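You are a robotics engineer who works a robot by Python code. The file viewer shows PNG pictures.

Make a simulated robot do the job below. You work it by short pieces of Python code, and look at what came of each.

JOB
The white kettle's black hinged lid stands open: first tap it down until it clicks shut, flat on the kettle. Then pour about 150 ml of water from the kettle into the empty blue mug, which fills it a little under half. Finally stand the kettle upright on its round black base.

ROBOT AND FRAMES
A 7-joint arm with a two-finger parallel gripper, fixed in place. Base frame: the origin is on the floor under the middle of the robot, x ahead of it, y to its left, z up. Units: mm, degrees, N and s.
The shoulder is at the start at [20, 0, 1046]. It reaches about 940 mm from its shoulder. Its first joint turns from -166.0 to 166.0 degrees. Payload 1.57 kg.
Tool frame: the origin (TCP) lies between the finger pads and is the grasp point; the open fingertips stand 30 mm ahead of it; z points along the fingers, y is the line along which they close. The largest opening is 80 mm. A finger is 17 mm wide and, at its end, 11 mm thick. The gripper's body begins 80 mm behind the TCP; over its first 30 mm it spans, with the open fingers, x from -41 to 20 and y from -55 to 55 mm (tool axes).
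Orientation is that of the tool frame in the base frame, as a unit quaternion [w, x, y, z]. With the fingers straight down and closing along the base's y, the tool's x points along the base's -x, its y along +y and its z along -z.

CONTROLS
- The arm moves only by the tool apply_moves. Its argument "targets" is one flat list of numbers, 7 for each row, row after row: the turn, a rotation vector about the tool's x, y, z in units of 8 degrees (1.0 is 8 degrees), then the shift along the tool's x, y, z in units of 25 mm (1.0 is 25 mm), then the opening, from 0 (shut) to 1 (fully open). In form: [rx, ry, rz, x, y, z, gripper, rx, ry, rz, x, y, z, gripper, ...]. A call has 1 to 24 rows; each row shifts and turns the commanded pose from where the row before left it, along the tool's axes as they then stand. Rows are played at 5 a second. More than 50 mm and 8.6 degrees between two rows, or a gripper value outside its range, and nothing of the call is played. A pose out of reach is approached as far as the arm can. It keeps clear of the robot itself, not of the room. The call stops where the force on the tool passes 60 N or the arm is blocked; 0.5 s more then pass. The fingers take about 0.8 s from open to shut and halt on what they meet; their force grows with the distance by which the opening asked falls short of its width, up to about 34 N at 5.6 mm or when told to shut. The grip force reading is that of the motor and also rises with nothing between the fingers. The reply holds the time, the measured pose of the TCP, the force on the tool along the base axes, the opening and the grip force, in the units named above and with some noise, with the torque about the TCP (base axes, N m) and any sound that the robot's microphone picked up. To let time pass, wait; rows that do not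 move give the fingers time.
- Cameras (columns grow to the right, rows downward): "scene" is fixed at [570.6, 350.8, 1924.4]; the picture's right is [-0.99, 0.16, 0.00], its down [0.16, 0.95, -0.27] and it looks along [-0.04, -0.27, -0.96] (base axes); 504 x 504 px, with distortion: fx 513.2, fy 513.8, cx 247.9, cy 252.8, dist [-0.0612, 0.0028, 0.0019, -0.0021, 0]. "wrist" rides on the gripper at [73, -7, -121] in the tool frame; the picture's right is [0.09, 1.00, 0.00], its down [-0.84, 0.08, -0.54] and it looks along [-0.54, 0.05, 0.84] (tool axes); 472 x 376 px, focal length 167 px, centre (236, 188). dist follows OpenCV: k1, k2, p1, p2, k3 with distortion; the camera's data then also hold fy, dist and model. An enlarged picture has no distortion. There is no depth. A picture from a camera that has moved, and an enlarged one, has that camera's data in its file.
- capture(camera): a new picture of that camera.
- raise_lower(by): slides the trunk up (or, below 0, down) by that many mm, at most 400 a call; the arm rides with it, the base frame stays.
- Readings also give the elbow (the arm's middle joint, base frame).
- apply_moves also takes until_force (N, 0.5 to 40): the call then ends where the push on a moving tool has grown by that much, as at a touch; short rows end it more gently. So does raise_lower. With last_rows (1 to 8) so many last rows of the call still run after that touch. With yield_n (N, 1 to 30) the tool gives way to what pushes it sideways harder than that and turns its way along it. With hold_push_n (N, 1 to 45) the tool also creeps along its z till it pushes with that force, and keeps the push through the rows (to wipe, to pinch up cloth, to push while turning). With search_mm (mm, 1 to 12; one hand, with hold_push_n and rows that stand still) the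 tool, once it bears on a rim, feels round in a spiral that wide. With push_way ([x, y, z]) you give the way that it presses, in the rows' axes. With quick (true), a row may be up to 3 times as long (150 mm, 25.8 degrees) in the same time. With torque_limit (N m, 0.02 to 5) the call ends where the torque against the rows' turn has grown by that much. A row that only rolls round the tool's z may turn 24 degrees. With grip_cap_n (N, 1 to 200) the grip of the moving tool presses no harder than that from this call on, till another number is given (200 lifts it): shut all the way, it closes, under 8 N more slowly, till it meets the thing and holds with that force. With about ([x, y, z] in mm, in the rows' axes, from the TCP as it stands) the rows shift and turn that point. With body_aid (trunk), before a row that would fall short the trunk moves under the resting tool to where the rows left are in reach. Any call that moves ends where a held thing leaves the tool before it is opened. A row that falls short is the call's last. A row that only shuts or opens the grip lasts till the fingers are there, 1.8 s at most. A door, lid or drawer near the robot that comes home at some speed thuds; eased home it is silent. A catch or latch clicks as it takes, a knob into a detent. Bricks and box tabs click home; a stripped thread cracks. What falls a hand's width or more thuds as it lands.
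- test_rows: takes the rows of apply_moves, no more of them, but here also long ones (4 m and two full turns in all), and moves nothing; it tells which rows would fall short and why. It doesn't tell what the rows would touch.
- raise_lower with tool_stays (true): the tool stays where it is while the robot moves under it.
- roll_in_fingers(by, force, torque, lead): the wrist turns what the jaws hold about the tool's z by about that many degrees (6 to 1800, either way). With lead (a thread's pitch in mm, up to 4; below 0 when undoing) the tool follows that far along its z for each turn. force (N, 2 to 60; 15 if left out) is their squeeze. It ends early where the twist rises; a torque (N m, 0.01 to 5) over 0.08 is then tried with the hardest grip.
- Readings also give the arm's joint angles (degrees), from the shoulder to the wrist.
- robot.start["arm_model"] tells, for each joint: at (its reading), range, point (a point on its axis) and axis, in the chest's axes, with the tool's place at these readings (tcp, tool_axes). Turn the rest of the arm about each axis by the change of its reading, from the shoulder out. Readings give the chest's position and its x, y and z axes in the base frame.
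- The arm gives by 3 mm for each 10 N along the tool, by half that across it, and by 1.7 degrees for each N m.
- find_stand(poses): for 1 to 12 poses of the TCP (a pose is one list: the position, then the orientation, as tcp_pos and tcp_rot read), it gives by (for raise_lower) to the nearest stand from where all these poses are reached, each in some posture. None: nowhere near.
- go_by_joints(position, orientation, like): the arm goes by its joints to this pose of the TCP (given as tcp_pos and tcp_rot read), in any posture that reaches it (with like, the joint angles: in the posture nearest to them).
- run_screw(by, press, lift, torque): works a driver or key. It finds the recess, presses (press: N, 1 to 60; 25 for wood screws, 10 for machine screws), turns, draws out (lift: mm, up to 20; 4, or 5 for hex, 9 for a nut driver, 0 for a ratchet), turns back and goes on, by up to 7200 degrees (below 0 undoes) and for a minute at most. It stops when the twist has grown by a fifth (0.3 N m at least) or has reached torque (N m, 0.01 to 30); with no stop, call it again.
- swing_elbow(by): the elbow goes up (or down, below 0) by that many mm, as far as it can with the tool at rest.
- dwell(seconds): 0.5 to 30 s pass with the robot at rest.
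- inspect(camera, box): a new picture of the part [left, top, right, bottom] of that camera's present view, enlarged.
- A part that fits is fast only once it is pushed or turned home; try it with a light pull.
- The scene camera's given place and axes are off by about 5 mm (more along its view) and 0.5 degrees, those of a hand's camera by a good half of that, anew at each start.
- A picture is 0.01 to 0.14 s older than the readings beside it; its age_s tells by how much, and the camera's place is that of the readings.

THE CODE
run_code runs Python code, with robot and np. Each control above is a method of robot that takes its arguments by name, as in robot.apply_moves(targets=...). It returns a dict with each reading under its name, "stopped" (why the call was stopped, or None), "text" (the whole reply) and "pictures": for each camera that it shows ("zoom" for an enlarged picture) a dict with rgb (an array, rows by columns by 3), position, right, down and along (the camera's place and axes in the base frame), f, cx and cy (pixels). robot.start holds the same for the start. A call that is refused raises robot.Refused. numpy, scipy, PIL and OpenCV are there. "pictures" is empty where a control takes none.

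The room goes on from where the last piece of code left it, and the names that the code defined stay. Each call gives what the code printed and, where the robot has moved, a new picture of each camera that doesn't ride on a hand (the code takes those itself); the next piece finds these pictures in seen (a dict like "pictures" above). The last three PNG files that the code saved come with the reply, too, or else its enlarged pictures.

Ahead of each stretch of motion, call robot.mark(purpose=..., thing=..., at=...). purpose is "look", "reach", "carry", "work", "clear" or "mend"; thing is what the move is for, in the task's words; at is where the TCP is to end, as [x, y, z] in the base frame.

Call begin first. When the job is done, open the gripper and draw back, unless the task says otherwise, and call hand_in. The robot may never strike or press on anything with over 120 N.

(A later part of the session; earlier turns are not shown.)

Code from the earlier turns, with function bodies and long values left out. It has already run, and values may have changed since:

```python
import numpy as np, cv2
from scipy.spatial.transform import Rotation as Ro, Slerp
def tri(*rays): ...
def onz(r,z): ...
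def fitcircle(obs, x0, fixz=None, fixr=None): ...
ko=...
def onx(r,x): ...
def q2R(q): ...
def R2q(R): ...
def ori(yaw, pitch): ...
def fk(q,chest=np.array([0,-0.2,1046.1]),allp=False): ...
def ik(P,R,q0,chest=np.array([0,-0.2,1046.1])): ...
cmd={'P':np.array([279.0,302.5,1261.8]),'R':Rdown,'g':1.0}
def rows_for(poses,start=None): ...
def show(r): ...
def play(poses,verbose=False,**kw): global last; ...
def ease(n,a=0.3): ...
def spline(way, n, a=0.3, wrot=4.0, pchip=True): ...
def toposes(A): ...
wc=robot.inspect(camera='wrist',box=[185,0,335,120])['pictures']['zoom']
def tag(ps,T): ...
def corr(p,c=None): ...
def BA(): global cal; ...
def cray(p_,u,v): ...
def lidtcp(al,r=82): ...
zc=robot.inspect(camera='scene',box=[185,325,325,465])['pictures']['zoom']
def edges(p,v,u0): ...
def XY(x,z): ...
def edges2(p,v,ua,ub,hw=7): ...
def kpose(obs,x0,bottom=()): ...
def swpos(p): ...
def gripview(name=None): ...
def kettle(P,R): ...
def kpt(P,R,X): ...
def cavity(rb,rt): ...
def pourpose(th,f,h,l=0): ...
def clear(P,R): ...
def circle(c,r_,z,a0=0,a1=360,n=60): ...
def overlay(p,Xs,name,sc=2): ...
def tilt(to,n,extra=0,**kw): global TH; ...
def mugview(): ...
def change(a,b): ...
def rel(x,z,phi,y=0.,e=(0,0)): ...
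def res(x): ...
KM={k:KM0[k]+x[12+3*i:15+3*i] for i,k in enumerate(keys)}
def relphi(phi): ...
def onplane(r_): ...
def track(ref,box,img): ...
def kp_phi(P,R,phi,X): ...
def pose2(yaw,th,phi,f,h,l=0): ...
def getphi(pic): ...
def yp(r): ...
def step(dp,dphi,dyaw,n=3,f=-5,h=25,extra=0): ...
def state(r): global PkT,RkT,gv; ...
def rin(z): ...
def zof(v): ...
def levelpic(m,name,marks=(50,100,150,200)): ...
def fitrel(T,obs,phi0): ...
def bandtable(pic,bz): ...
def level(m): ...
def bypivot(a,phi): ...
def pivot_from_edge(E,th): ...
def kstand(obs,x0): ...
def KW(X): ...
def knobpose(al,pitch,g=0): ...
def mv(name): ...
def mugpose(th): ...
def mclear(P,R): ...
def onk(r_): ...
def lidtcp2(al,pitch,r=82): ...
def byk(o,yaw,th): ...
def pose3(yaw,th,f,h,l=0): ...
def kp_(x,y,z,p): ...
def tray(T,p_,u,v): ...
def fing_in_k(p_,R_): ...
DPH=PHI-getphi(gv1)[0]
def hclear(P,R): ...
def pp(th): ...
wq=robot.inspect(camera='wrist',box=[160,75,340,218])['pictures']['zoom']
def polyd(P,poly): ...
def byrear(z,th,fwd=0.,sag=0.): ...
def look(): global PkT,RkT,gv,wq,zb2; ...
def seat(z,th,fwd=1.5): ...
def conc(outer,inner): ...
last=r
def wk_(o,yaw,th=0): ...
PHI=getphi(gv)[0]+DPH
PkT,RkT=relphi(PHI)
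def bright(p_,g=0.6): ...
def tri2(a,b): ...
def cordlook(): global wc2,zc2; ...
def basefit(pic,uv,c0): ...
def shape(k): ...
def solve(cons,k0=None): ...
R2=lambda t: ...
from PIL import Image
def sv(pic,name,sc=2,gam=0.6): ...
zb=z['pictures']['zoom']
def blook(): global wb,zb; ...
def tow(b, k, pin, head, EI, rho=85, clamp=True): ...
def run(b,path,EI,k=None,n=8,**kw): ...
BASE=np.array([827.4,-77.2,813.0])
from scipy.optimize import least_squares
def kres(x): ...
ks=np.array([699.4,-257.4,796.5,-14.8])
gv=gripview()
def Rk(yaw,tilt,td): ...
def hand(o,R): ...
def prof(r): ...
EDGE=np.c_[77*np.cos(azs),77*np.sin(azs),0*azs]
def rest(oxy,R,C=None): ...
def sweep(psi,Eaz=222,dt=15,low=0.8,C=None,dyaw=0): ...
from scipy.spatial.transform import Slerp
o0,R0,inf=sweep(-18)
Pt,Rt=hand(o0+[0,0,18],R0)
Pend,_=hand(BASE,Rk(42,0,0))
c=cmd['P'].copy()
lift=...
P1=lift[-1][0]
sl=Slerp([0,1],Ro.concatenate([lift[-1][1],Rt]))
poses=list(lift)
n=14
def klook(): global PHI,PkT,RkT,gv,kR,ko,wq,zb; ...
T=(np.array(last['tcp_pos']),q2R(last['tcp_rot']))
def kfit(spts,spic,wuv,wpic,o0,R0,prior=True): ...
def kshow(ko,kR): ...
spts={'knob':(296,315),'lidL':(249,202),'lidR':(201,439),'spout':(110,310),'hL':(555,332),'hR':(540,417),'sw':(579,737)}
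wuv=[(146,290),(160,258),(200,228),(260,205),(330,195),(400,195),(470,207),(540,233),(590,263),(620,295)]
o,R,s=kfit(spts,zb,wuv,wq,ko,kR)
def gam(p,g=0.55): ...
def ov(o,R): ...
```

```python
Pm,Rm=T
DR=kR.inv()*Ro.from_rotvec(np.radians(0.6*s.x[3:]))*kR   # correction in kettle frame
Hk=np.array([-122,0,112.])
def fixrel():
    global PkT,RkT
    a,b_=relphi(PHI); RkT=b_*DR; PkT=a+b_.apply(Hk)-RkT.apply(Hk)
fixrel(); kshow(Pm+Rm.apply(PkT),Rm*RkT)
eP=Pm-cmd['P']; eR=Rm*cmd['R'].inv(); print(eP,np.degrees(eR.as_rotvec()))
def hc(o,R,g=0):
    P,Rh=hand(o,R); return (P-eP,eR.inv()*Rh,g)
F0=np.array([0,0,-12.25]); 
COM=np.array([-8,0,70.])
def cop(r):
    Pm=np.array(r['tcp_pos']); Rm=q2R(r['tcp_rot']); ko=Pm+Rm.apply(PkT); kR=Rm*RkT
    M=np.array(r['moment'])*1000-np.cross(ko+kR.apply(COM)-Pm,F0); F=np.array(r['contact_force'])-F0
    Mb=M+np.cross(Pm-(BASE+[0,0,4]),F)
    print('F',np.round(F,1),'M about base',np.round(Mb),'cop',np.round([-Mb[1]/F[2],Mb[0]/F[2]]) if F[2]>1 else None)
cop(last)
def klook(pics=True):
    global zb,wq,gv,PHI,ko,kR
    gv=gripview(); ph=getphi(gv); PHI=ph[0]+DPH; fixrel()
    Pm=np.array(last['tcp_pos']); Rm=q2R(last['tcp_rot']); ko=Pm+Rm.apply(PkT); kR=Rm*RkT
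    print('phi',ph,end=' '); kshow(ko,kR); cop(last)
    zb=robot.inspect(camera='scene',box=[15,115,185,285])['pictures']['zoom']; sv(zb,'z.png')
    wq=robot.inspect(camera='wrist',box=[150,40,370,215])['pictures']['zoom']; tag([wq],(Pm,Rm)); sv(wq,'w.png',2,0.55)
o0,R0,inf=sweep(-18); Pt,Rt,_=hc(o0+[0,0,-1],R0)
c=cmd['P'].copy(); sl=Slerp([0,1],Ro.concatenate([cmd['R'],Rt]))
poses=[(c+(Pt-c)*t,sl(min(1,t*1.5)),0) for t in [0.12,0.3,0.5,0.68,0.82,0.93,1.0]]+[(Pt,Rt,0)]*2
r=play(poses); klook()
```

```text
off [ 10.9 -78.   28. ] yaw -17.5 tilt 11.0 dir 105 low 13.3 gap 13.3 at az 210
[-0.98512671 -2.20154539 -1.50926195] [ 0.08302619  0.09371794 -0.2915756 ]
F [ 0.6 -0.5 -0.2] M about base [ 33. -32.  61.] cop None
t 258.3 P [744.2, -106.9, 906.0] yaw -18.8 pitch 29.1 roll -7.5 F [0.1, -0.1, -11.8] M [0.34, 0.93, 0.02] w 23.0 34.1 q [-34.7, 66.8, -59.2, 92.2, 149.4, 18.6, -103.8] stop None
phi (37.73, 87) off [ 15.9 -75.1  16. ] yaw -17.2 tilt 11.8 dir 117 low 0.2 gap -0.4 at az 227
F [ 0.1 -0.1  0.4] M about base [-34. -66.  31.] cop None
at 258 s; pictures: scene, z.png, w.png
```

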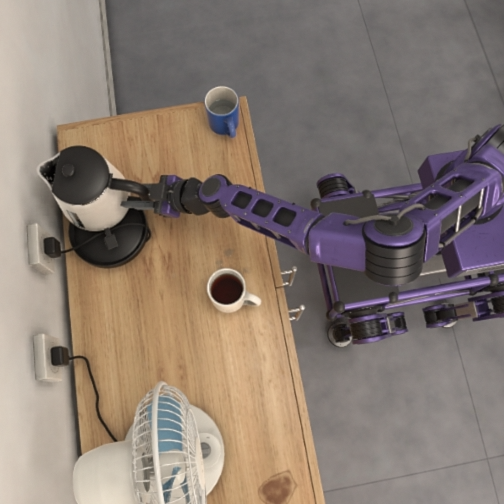

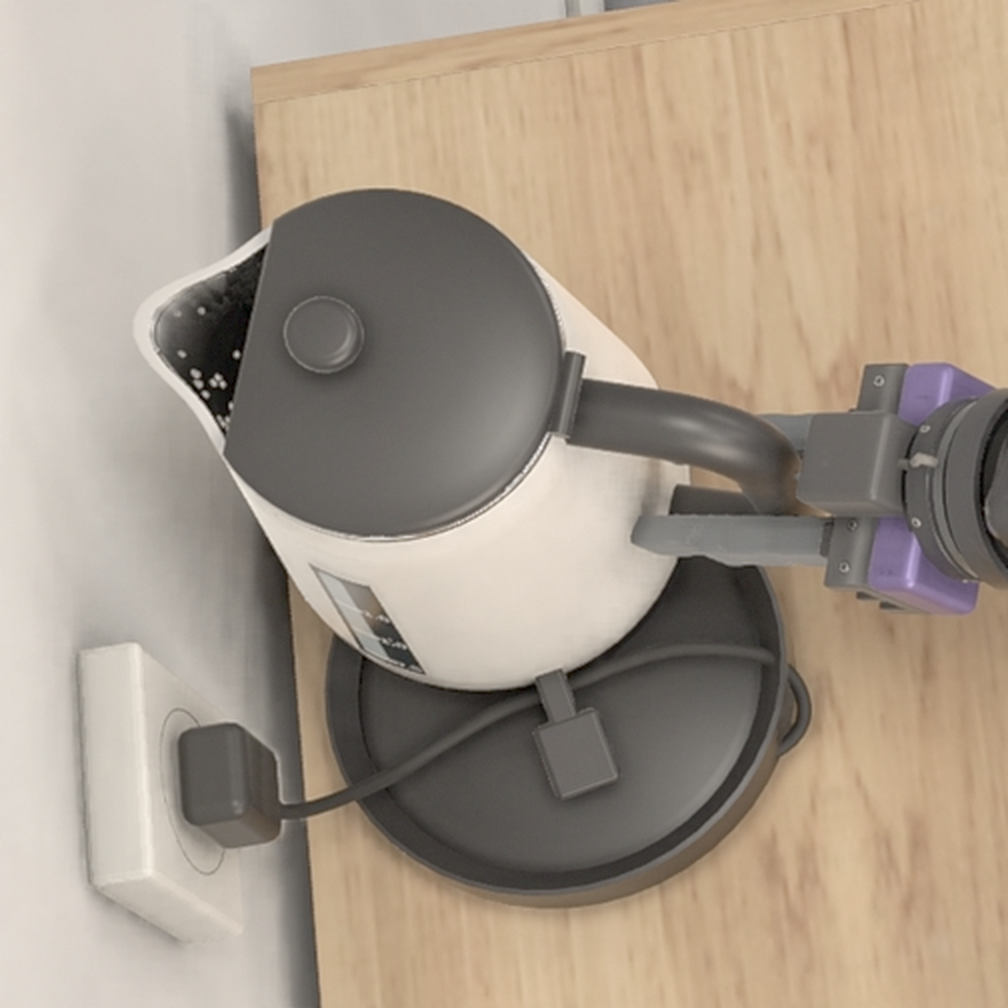

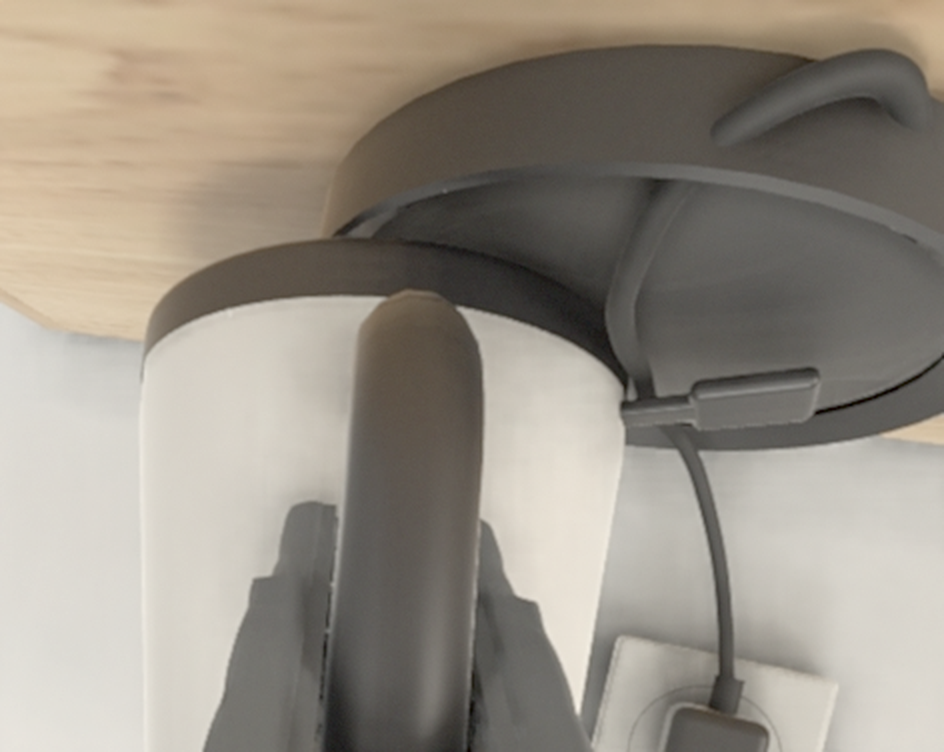

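```python
COM=np.array([-17.7,0,68.]); F0=np.array([0,0,-12.2])
c=cmd['P'].copy(); Rc=cmd['R']
r=play([(c+[0,0,-d],Rc,0) for d in [2,4,5.5,5.5,5.5,5.5]]); klook()
```

```text
t 260.6 P [743.9, -106.0, 904.9] yaw -19.3 pitch 28.0 roll -6.9 F [-2.3, -2.1, 0.2] M [0.41, 0.14, -0.1] w 23.0 34.1 q [-35.3, 68.1, -60.0, 92.7, 153.3, 19.6, -105.4] stop None
phi (37.73, 92) off [ 17.  -74.5  17. ] yaw -17.6 tilt 12.3 dir 122 low 0.6 gap -0.9 at az 228
F [-2.3 -2.1 12.4] M about base [-106.   44.    9.] cop [-4. -9.]
at 261 s; pictures: scene, z.png, w.png
```

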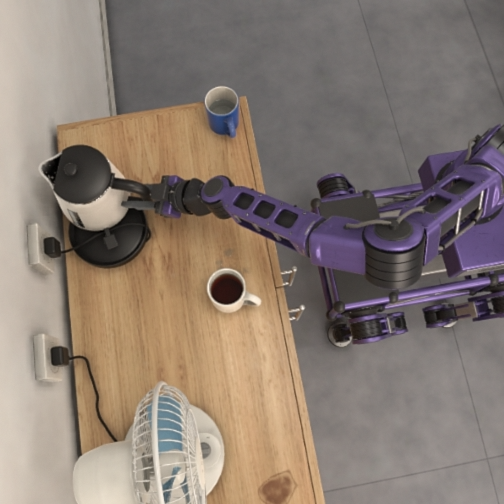

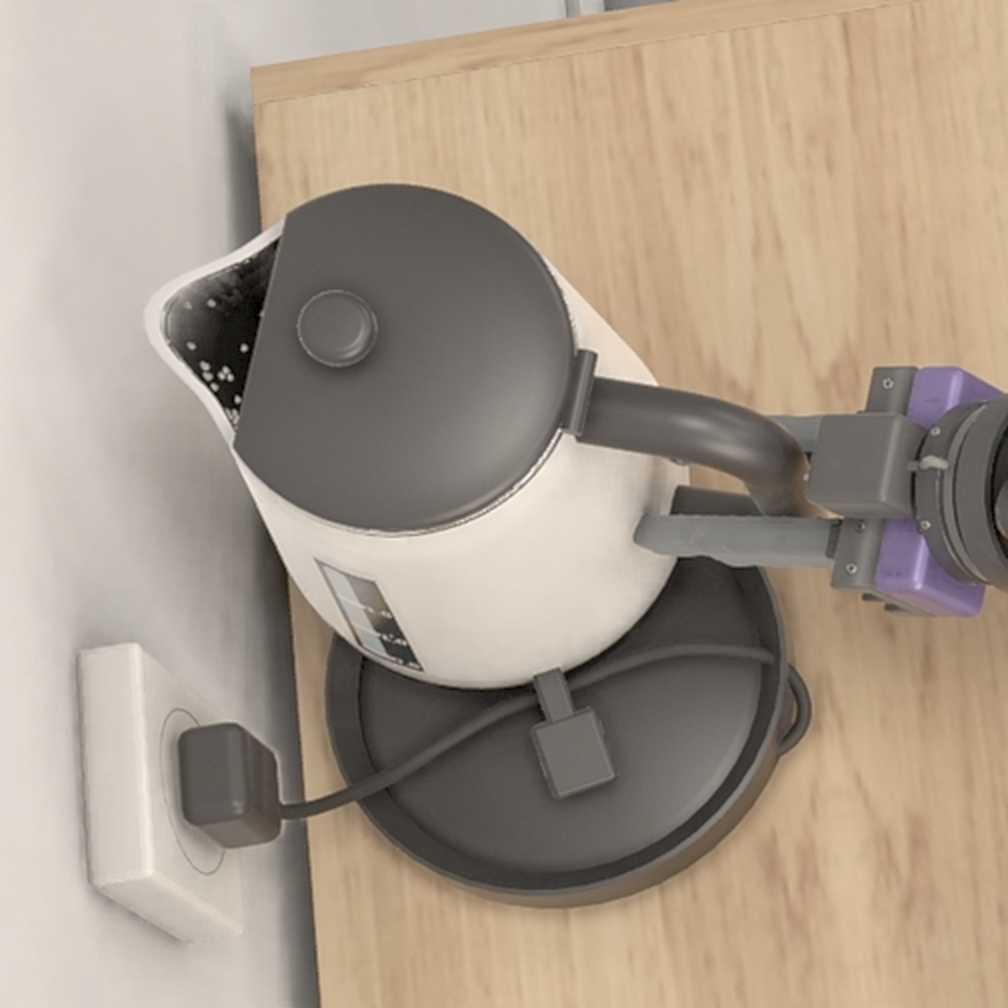

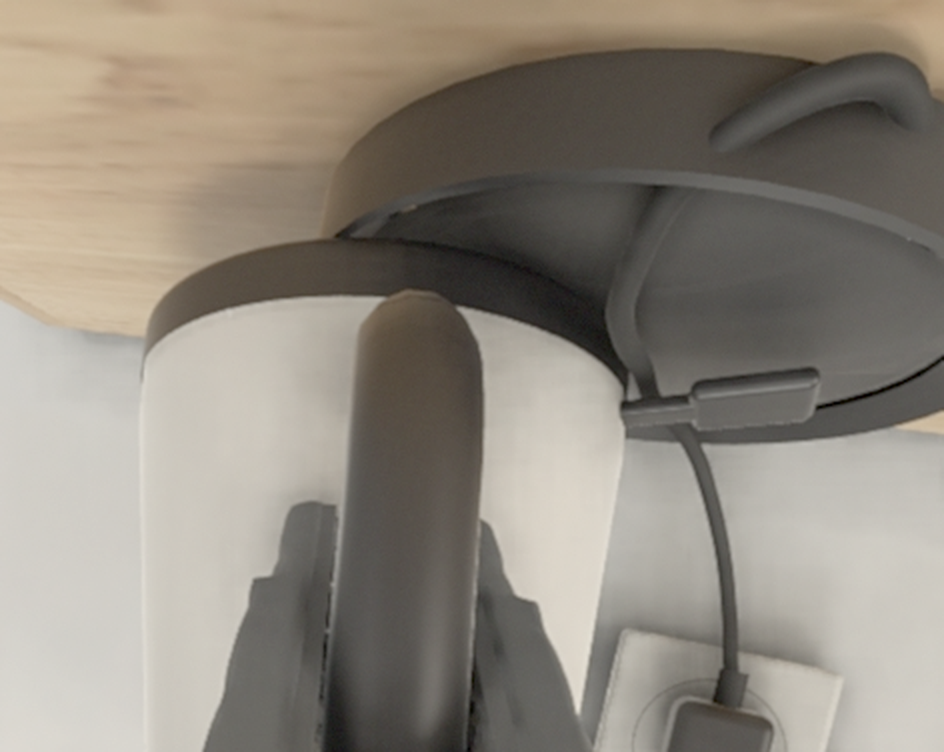

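```python
st={'psi':-18,'dt':15,'low':0.8,'dz':-6.5}
def go(n,still=2,**to):
    global st
    new=dict(st); new.update(to); poses=[]
    for i in range(1,n+1):
        t=i/n; t=0.6*t+0.4*(3*t*t-2*t**3); q={k:st[k]+(new[k]-st[k])*t for k in st}
        o,R,inf=sweep(q['psi'],dt=q['dt'],low=q['low']); poses.append(hc(o+[0,0,q['dz']],R))
    print('aim',np.round(o-BASE,1),inf)
    tr=robot.test_rows(targets=rows_for(poses))['text']
    if 'every row' not in tr: print(tr); return
    st=new; r=play(poses+[poses[-1]]*still); klook(); return r
r=go(7,psi=-4,dt=20,low=2.2,dz=-6)
```

```text
aim [ 19.6 -56.9  13. ] (np.float64(60.2), 8.1, 129, 230, np.float64(87.4), np.float64(2.2))
t 263.1 P [742.6, -116.4, 905.1] yaw -4.6 pitch 30.8 roll -5.6 F [-0.3, 0.3, 1.1] M [0.06, 0.35, -0.12] w 23.0 34.0 q [-25.6, 61.5, -53.3, 93.5, 141.2, 34.0, -112.0] stop None
phi (37.77, 86) off [ 20.4 -56.4  11.9] yaw -3.4 tilt 9.4 dir 132 low -0.7 gap -2.5 at az 231
F [-0.3  0.3 13.3] M about base [-585.  473. -157.] cop [-36. -44.]
at 263 s; pictures: scene, z.png, w.png
```

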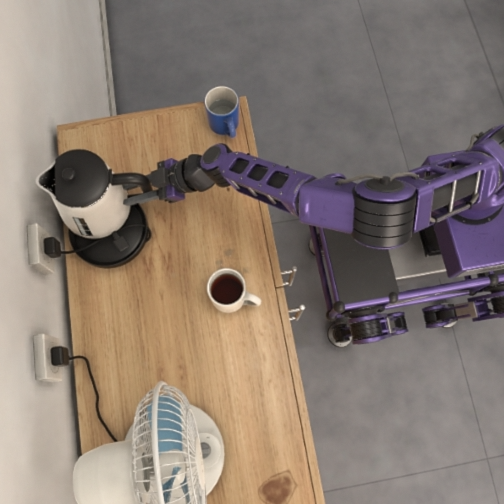

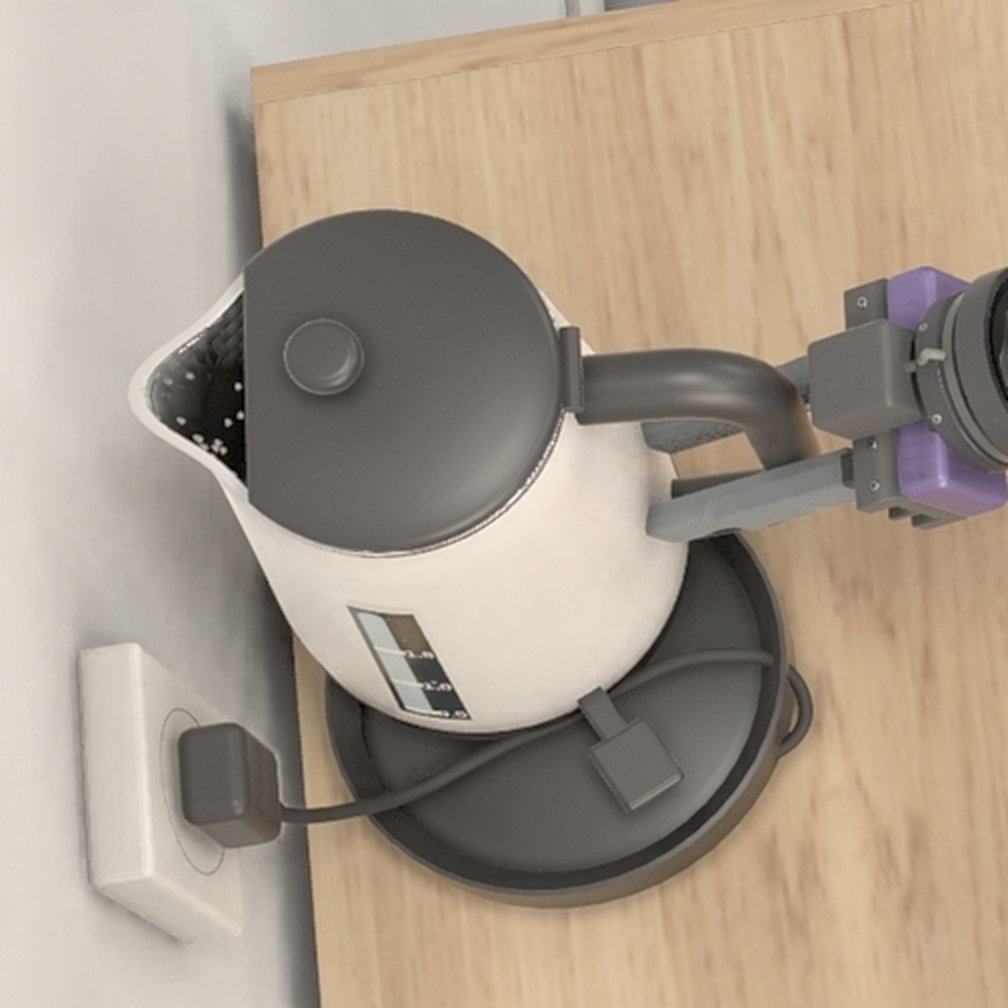

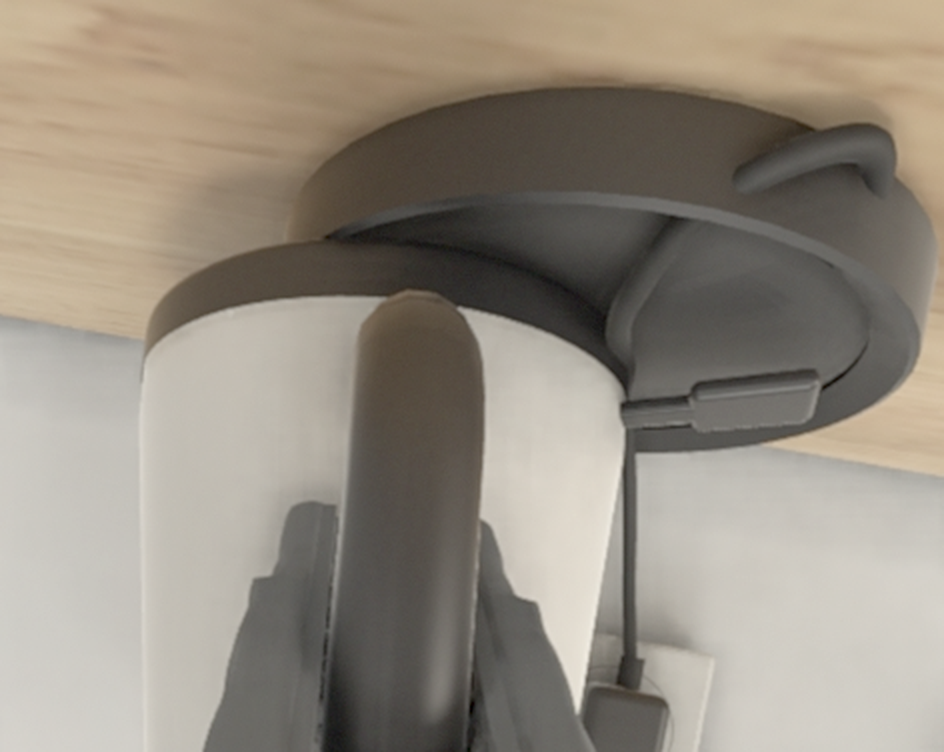

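```python
r=go(8,psi=13,dt=18,low=2.2,dz=-6)
```

```text
aim [ 17.8 -34.2   9.3] (np.float64(38.6), 5.3, 136, 235, np.float64(87.0), np.float64(2.2))
t 265.2 P [744.0, -127.3, 907.6] yaw 12.1 pitch 34.4 roll -5.1 F [-1.6, -1.6, 2.9] M [-0.47, 0.5, -0.27] w 23.0 34.2 q [-15.3, 59.9, -49.4, 87.6, 122.8, 47.6, -111.6] stop None
phi (37.77, 91) off [ 17.2 -37.3   7.9] yaw 12.9 tilt 6.8 dir 131 low -1.2 gap -1.9 at az 233
F [-1.6 -1.6 15.1] M about base [-899.  661. -217.] cop [-44. -60.]
at 265 s; pictures: scene, z.png, w.png
```

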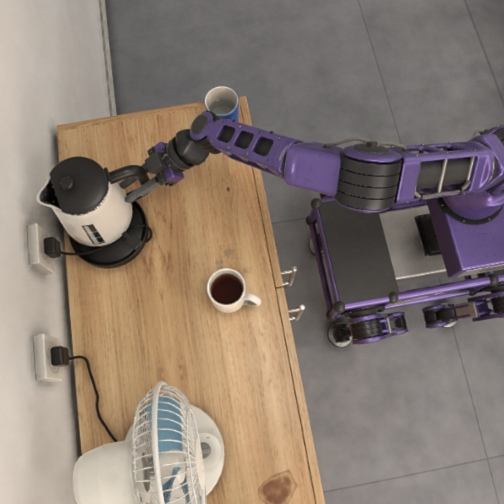

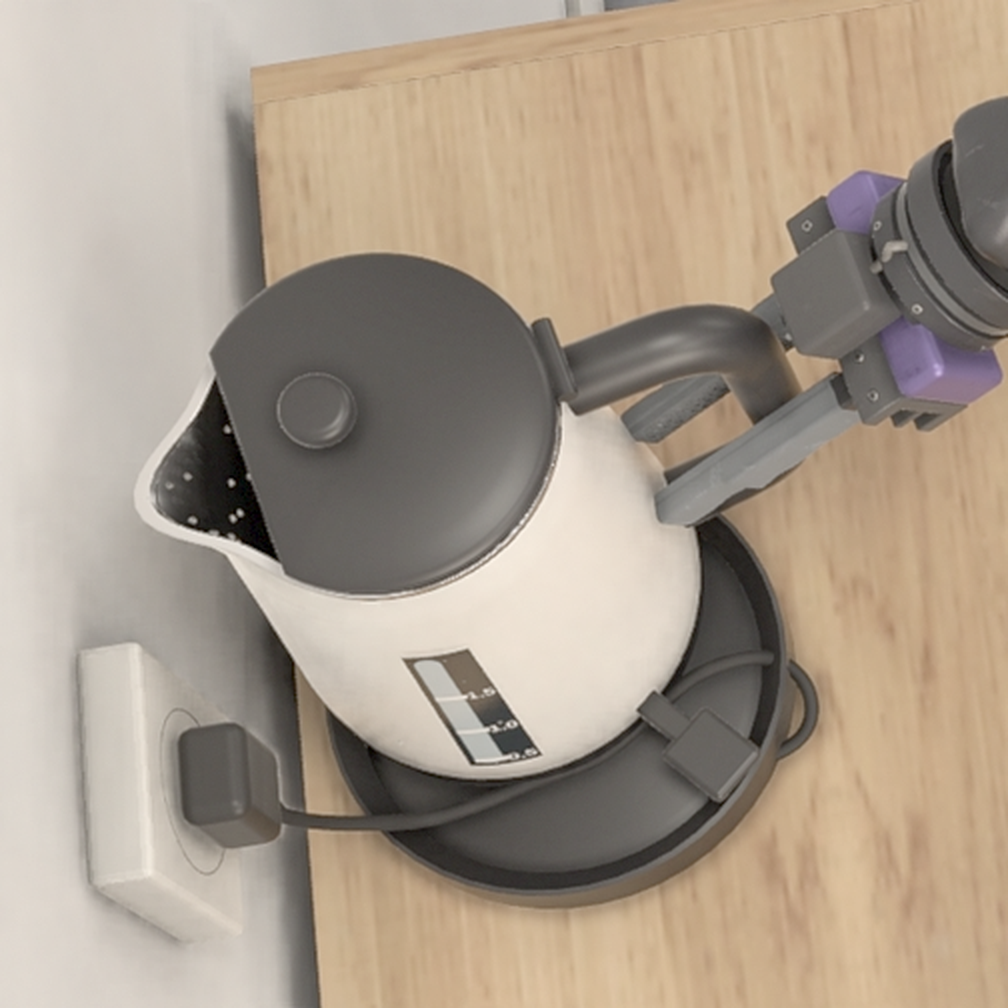

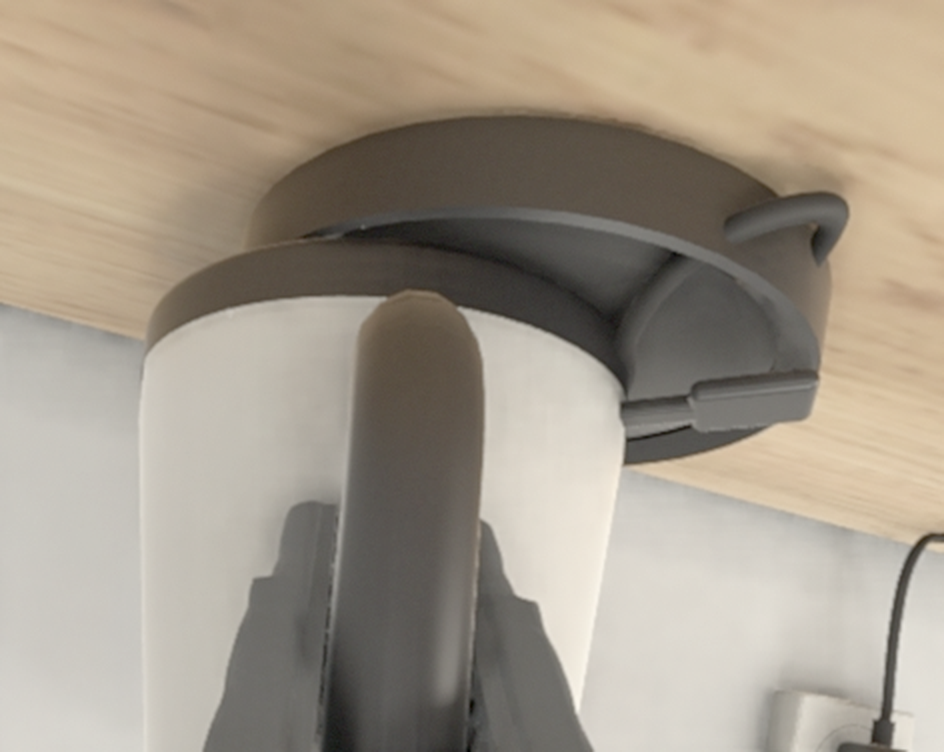

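```python
def close():
    global zc,wc
    zc=robot.inspect(camera='scene',box=[80,195,164,279])['pictures']['zoom']; sv(zc,'z.png',2,0.5)
    wc=robot.inspect(camera='wrist',box=[245,65,355,152])['pictures']['zoom']; tag([wc],(np.array(last['tcp_pos']),q2R(last['tcp_rot']))); sv(wc,'w.png',2,0.45)
close()
```

```text
at 265 s; pictures: z.png, w.png
```

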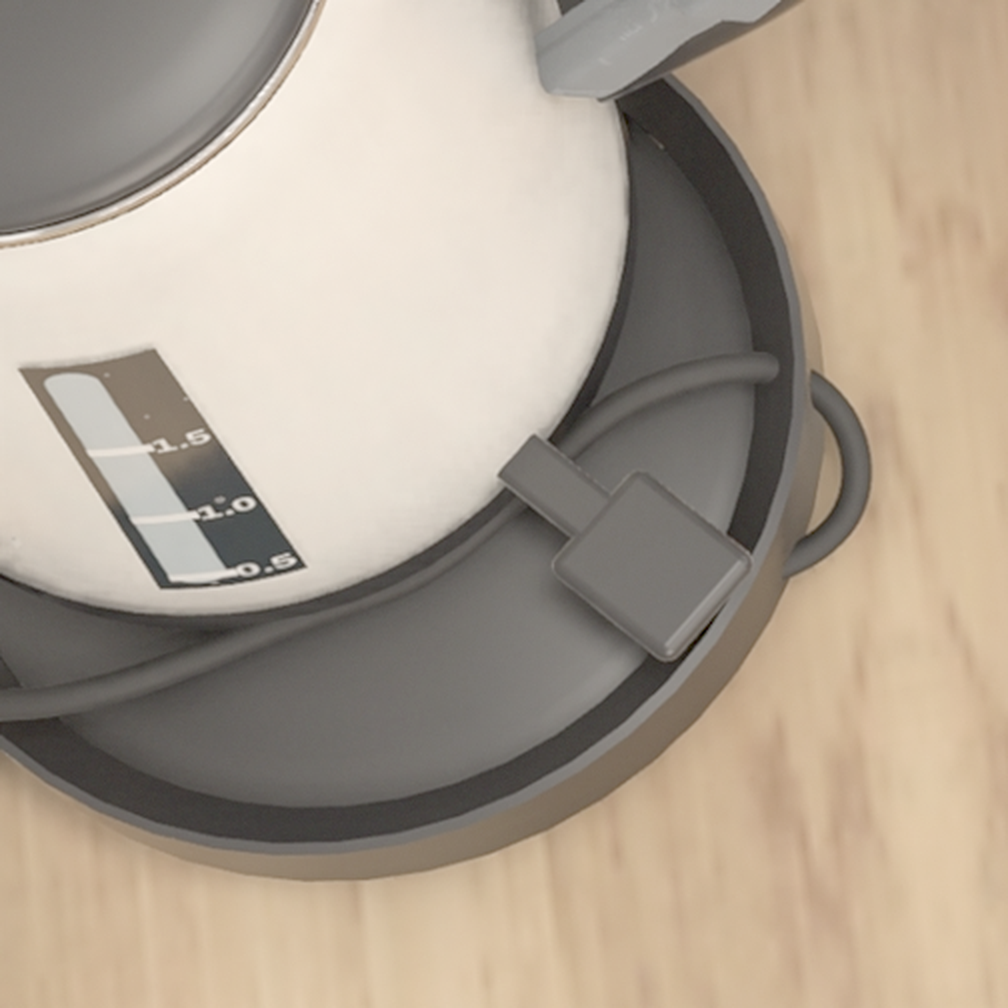

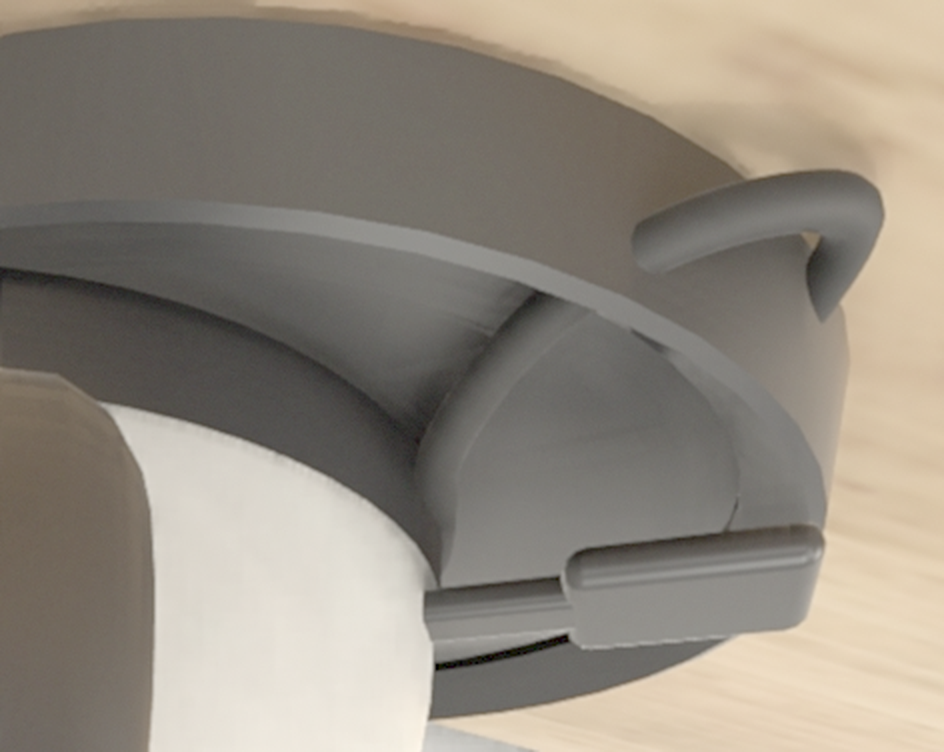

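```python
r=go(7,psi=26,dt=16,low=1.8,dz=-6); close()
```

```text
aim [ 12.  -17.8   6.9] (np.float64(21.4), 3.8, 140, 248, np.float64(87.0), np.float64(1.8))
t 267.1 P [748.3, -132.6, 908.1] yaw 24.7 pitch 34.9 roll -3.4 F [3.6, -1.3, 1.4] M [0.21, 0.06, -0.46] w 23.0 34.4 q [-7.8, 62.8, -48.1, 78.9, 114.3, 59.5, -111.1] stop None
phi (37.87, 87) off [ 14.8 -18.9   7.6] yaw 25.4 tilt 5.2 dir 149 low 0.7 gap -0.2 at az 251
F [ 3.6 -1.3 13.6] M about base [ -34.  577. -158.] cop [-42.  -3.]
at 267 s; pictures: scene, z.png, w.png
```

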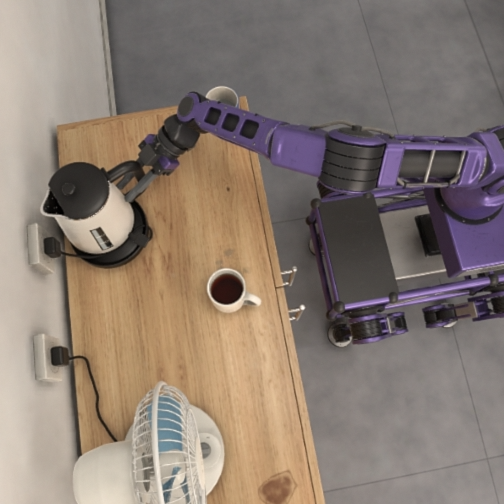

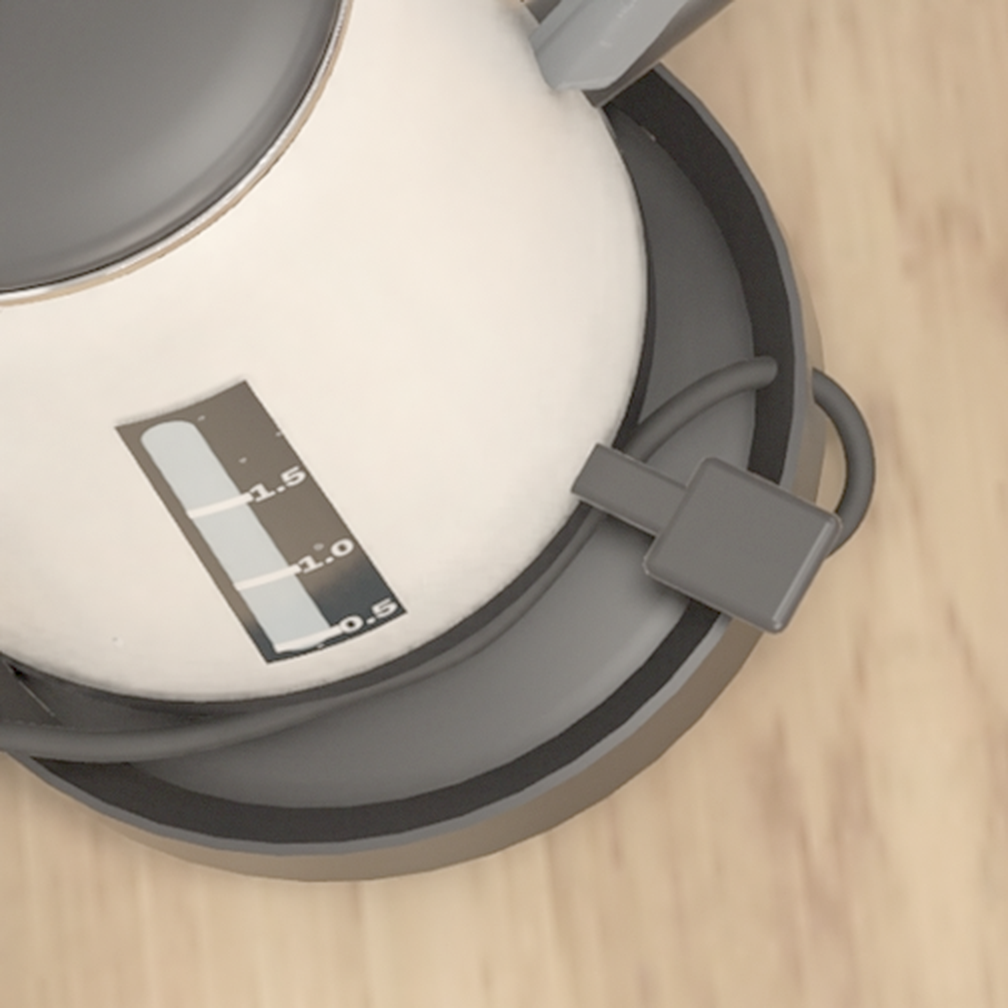

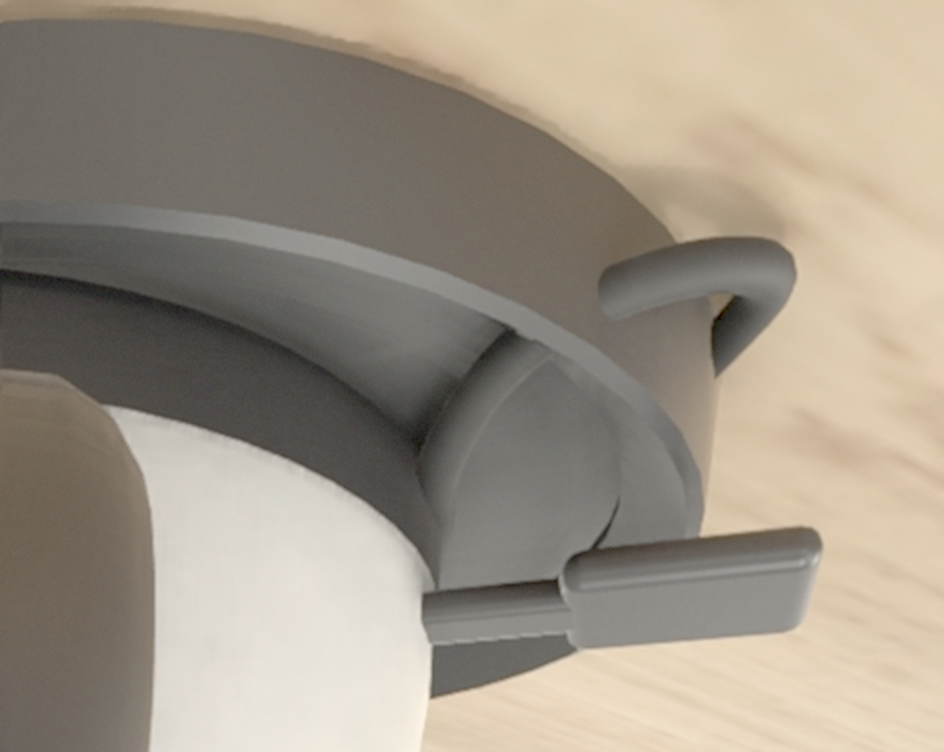

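```python
def ov2(o,R):
    L=[((R.apply(EDGE)+o)[::4],(255,0,0)),(circle(BASE[:2],89.7,820.3,n=90),(0,255,0)),(circle(BASE[:2],79,813,n=90),(0,255,255))]
    overlay(gam(wc,0.45),L,'w.png'); overlay(gam(zc,0.45),L,'z.png')
ov2(ko,kR)
a=zc['rgb'][190:400,90:420].astype(float); a=np.clip((a-10)*3.0,0,255).astype(np.uint8)
Image.fromarray(a).resize((1320,840),Image.BICUBIC).save('c.png')
```

```text
at 267 s; pictures: w.png, z.png, c.png
```

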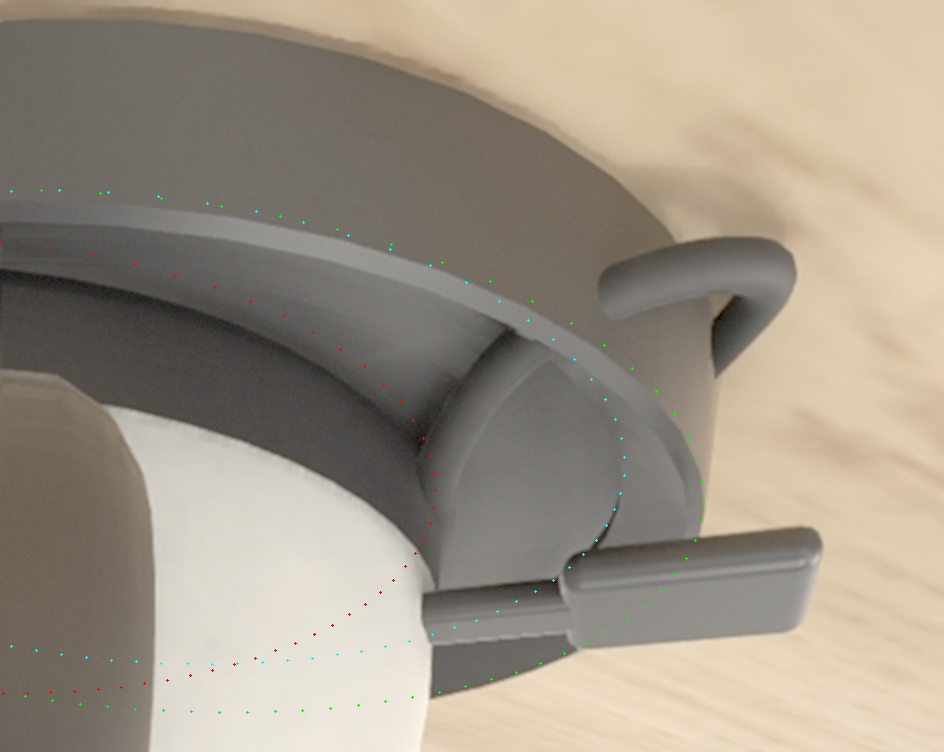

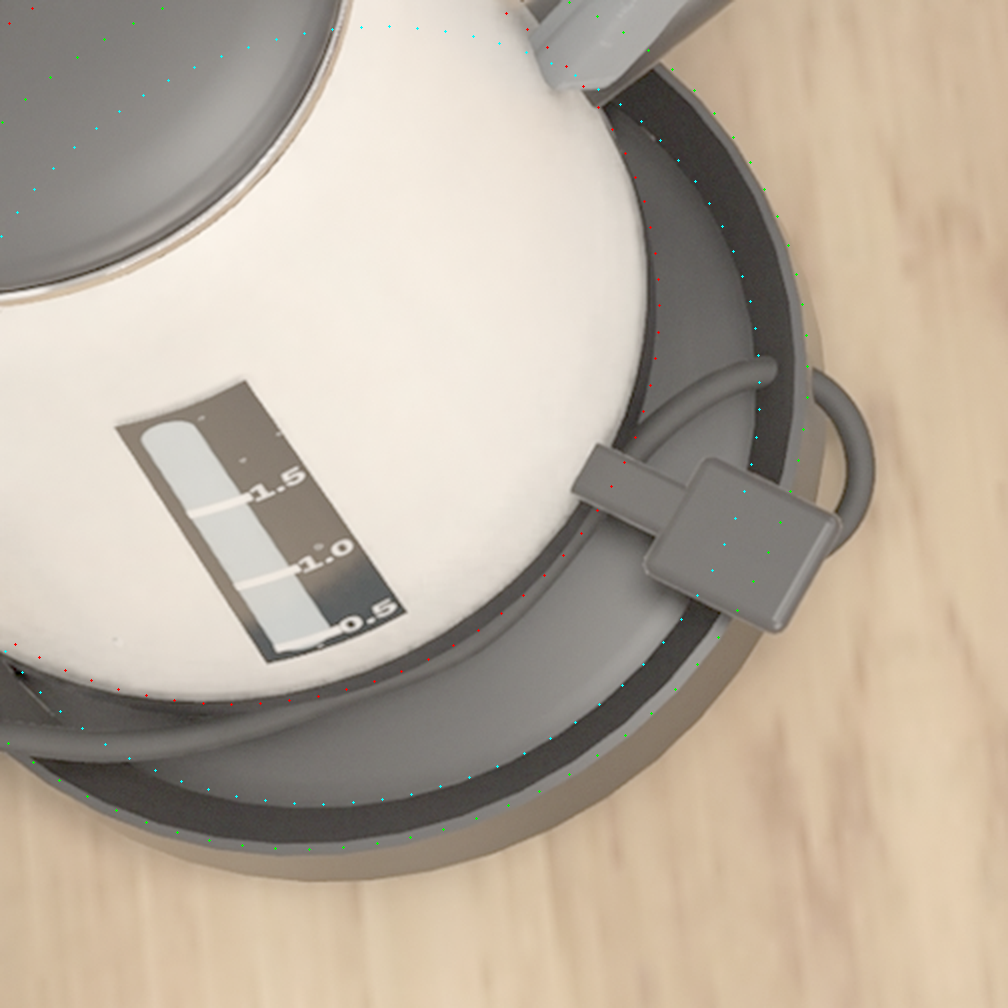

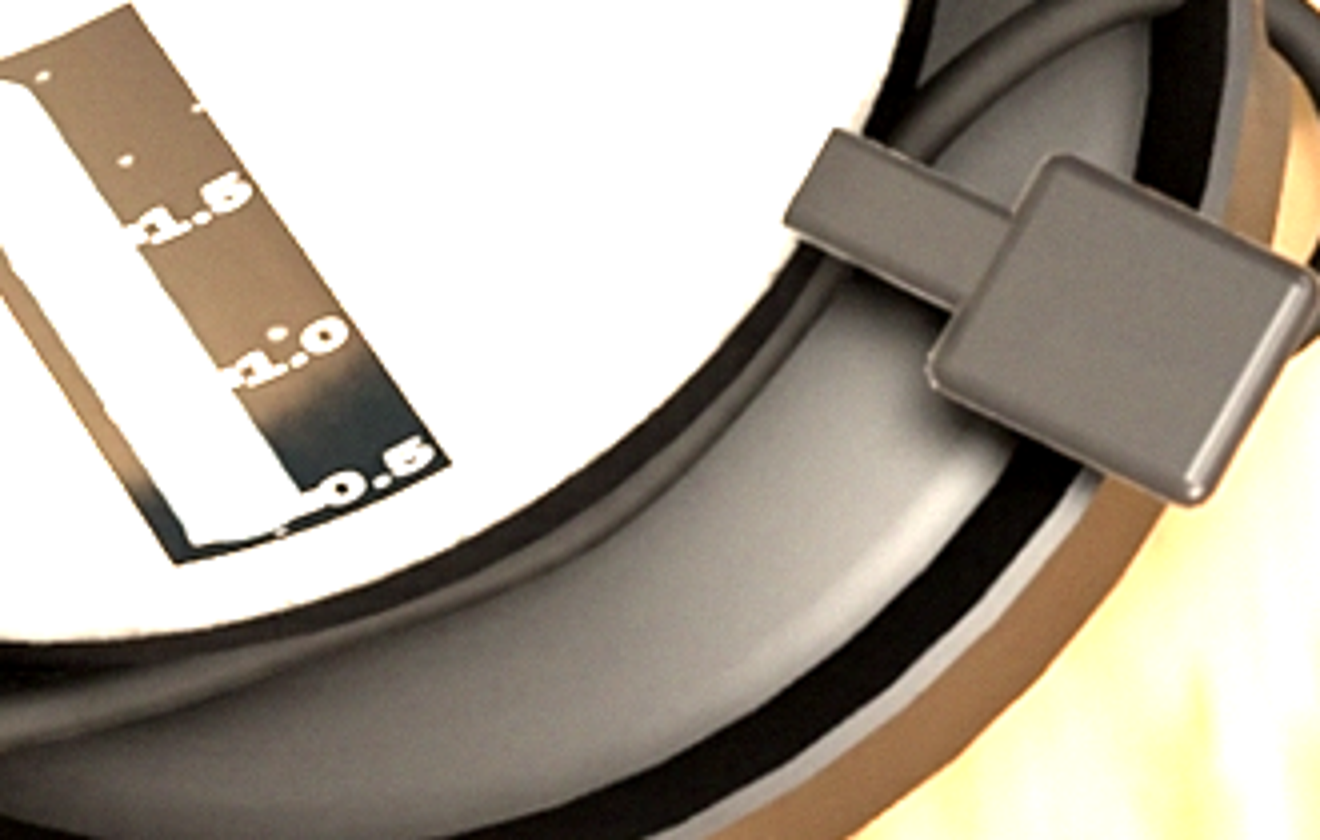

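```python
r=go(6,psi=35,dt=8,low=1.3,dz=-6); close()
```

```text
aim [ 5.9 -7.4  4. ] (np.float64(9.4), 2.0, 136, 304, np.float64(86.3), np.float64(1.3))
t 268.8 P [753.2, -136.9, 906.5] yaw 33.8 pitch 36.5 roll -2.5 F [5.0, -1.5, 0.7] M [0.06, 0.05, -0.43] w 23.0 33.5 q [-2.7, 65.9, -47.6, 69.6, 107.6, 67.1, -109.0] stop None
phi (40.31, 40) off [13.7 -6.4  8.6] yaw 34.5 tilt 5.1 dir 172 low 1.8 gap 1.8 at az 177
F [ 5.  -1.5 12.9] M about base [-38. 633. -20.] cop [-49.  -3.]
at 269 s; pictures: scene, z.png, w.png
```

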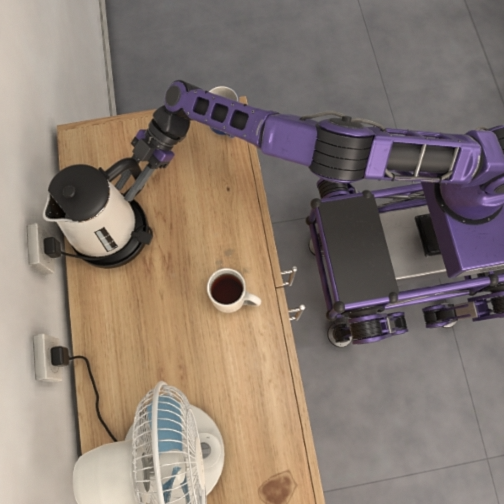

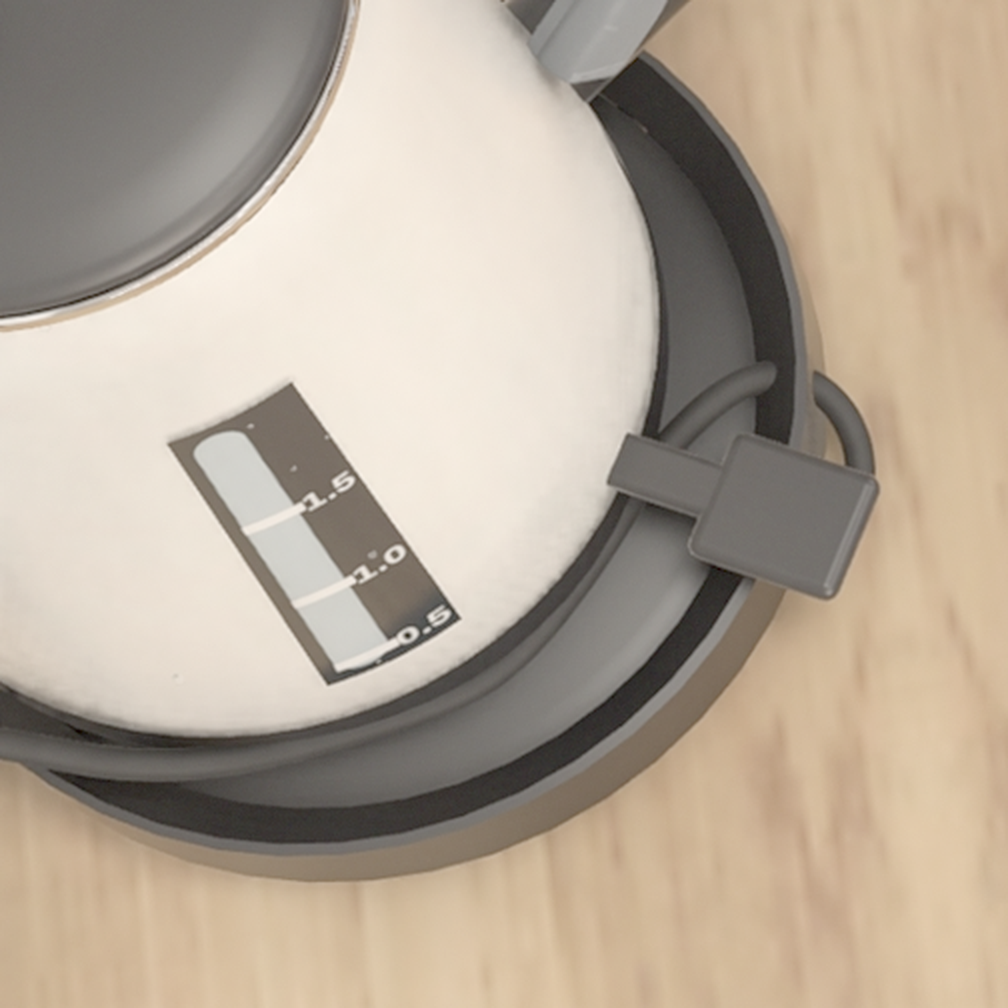

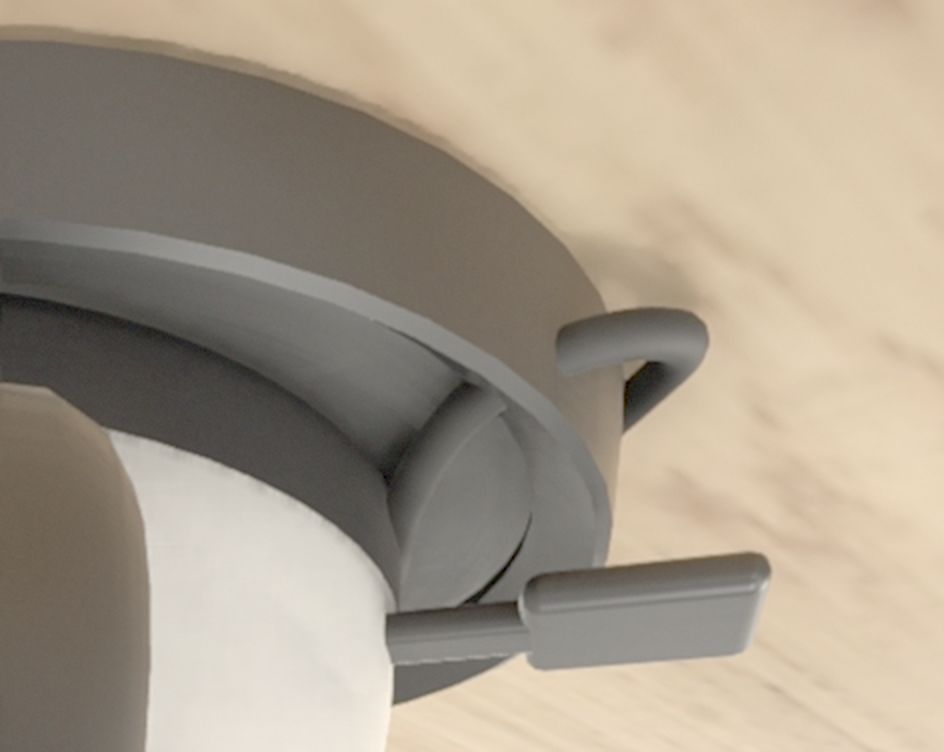

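```python
sv(zb,'z.png'); sv(wq,'w.png',2,0.5)
```

```text
at 269 s; pictures: z.png, w.png
```

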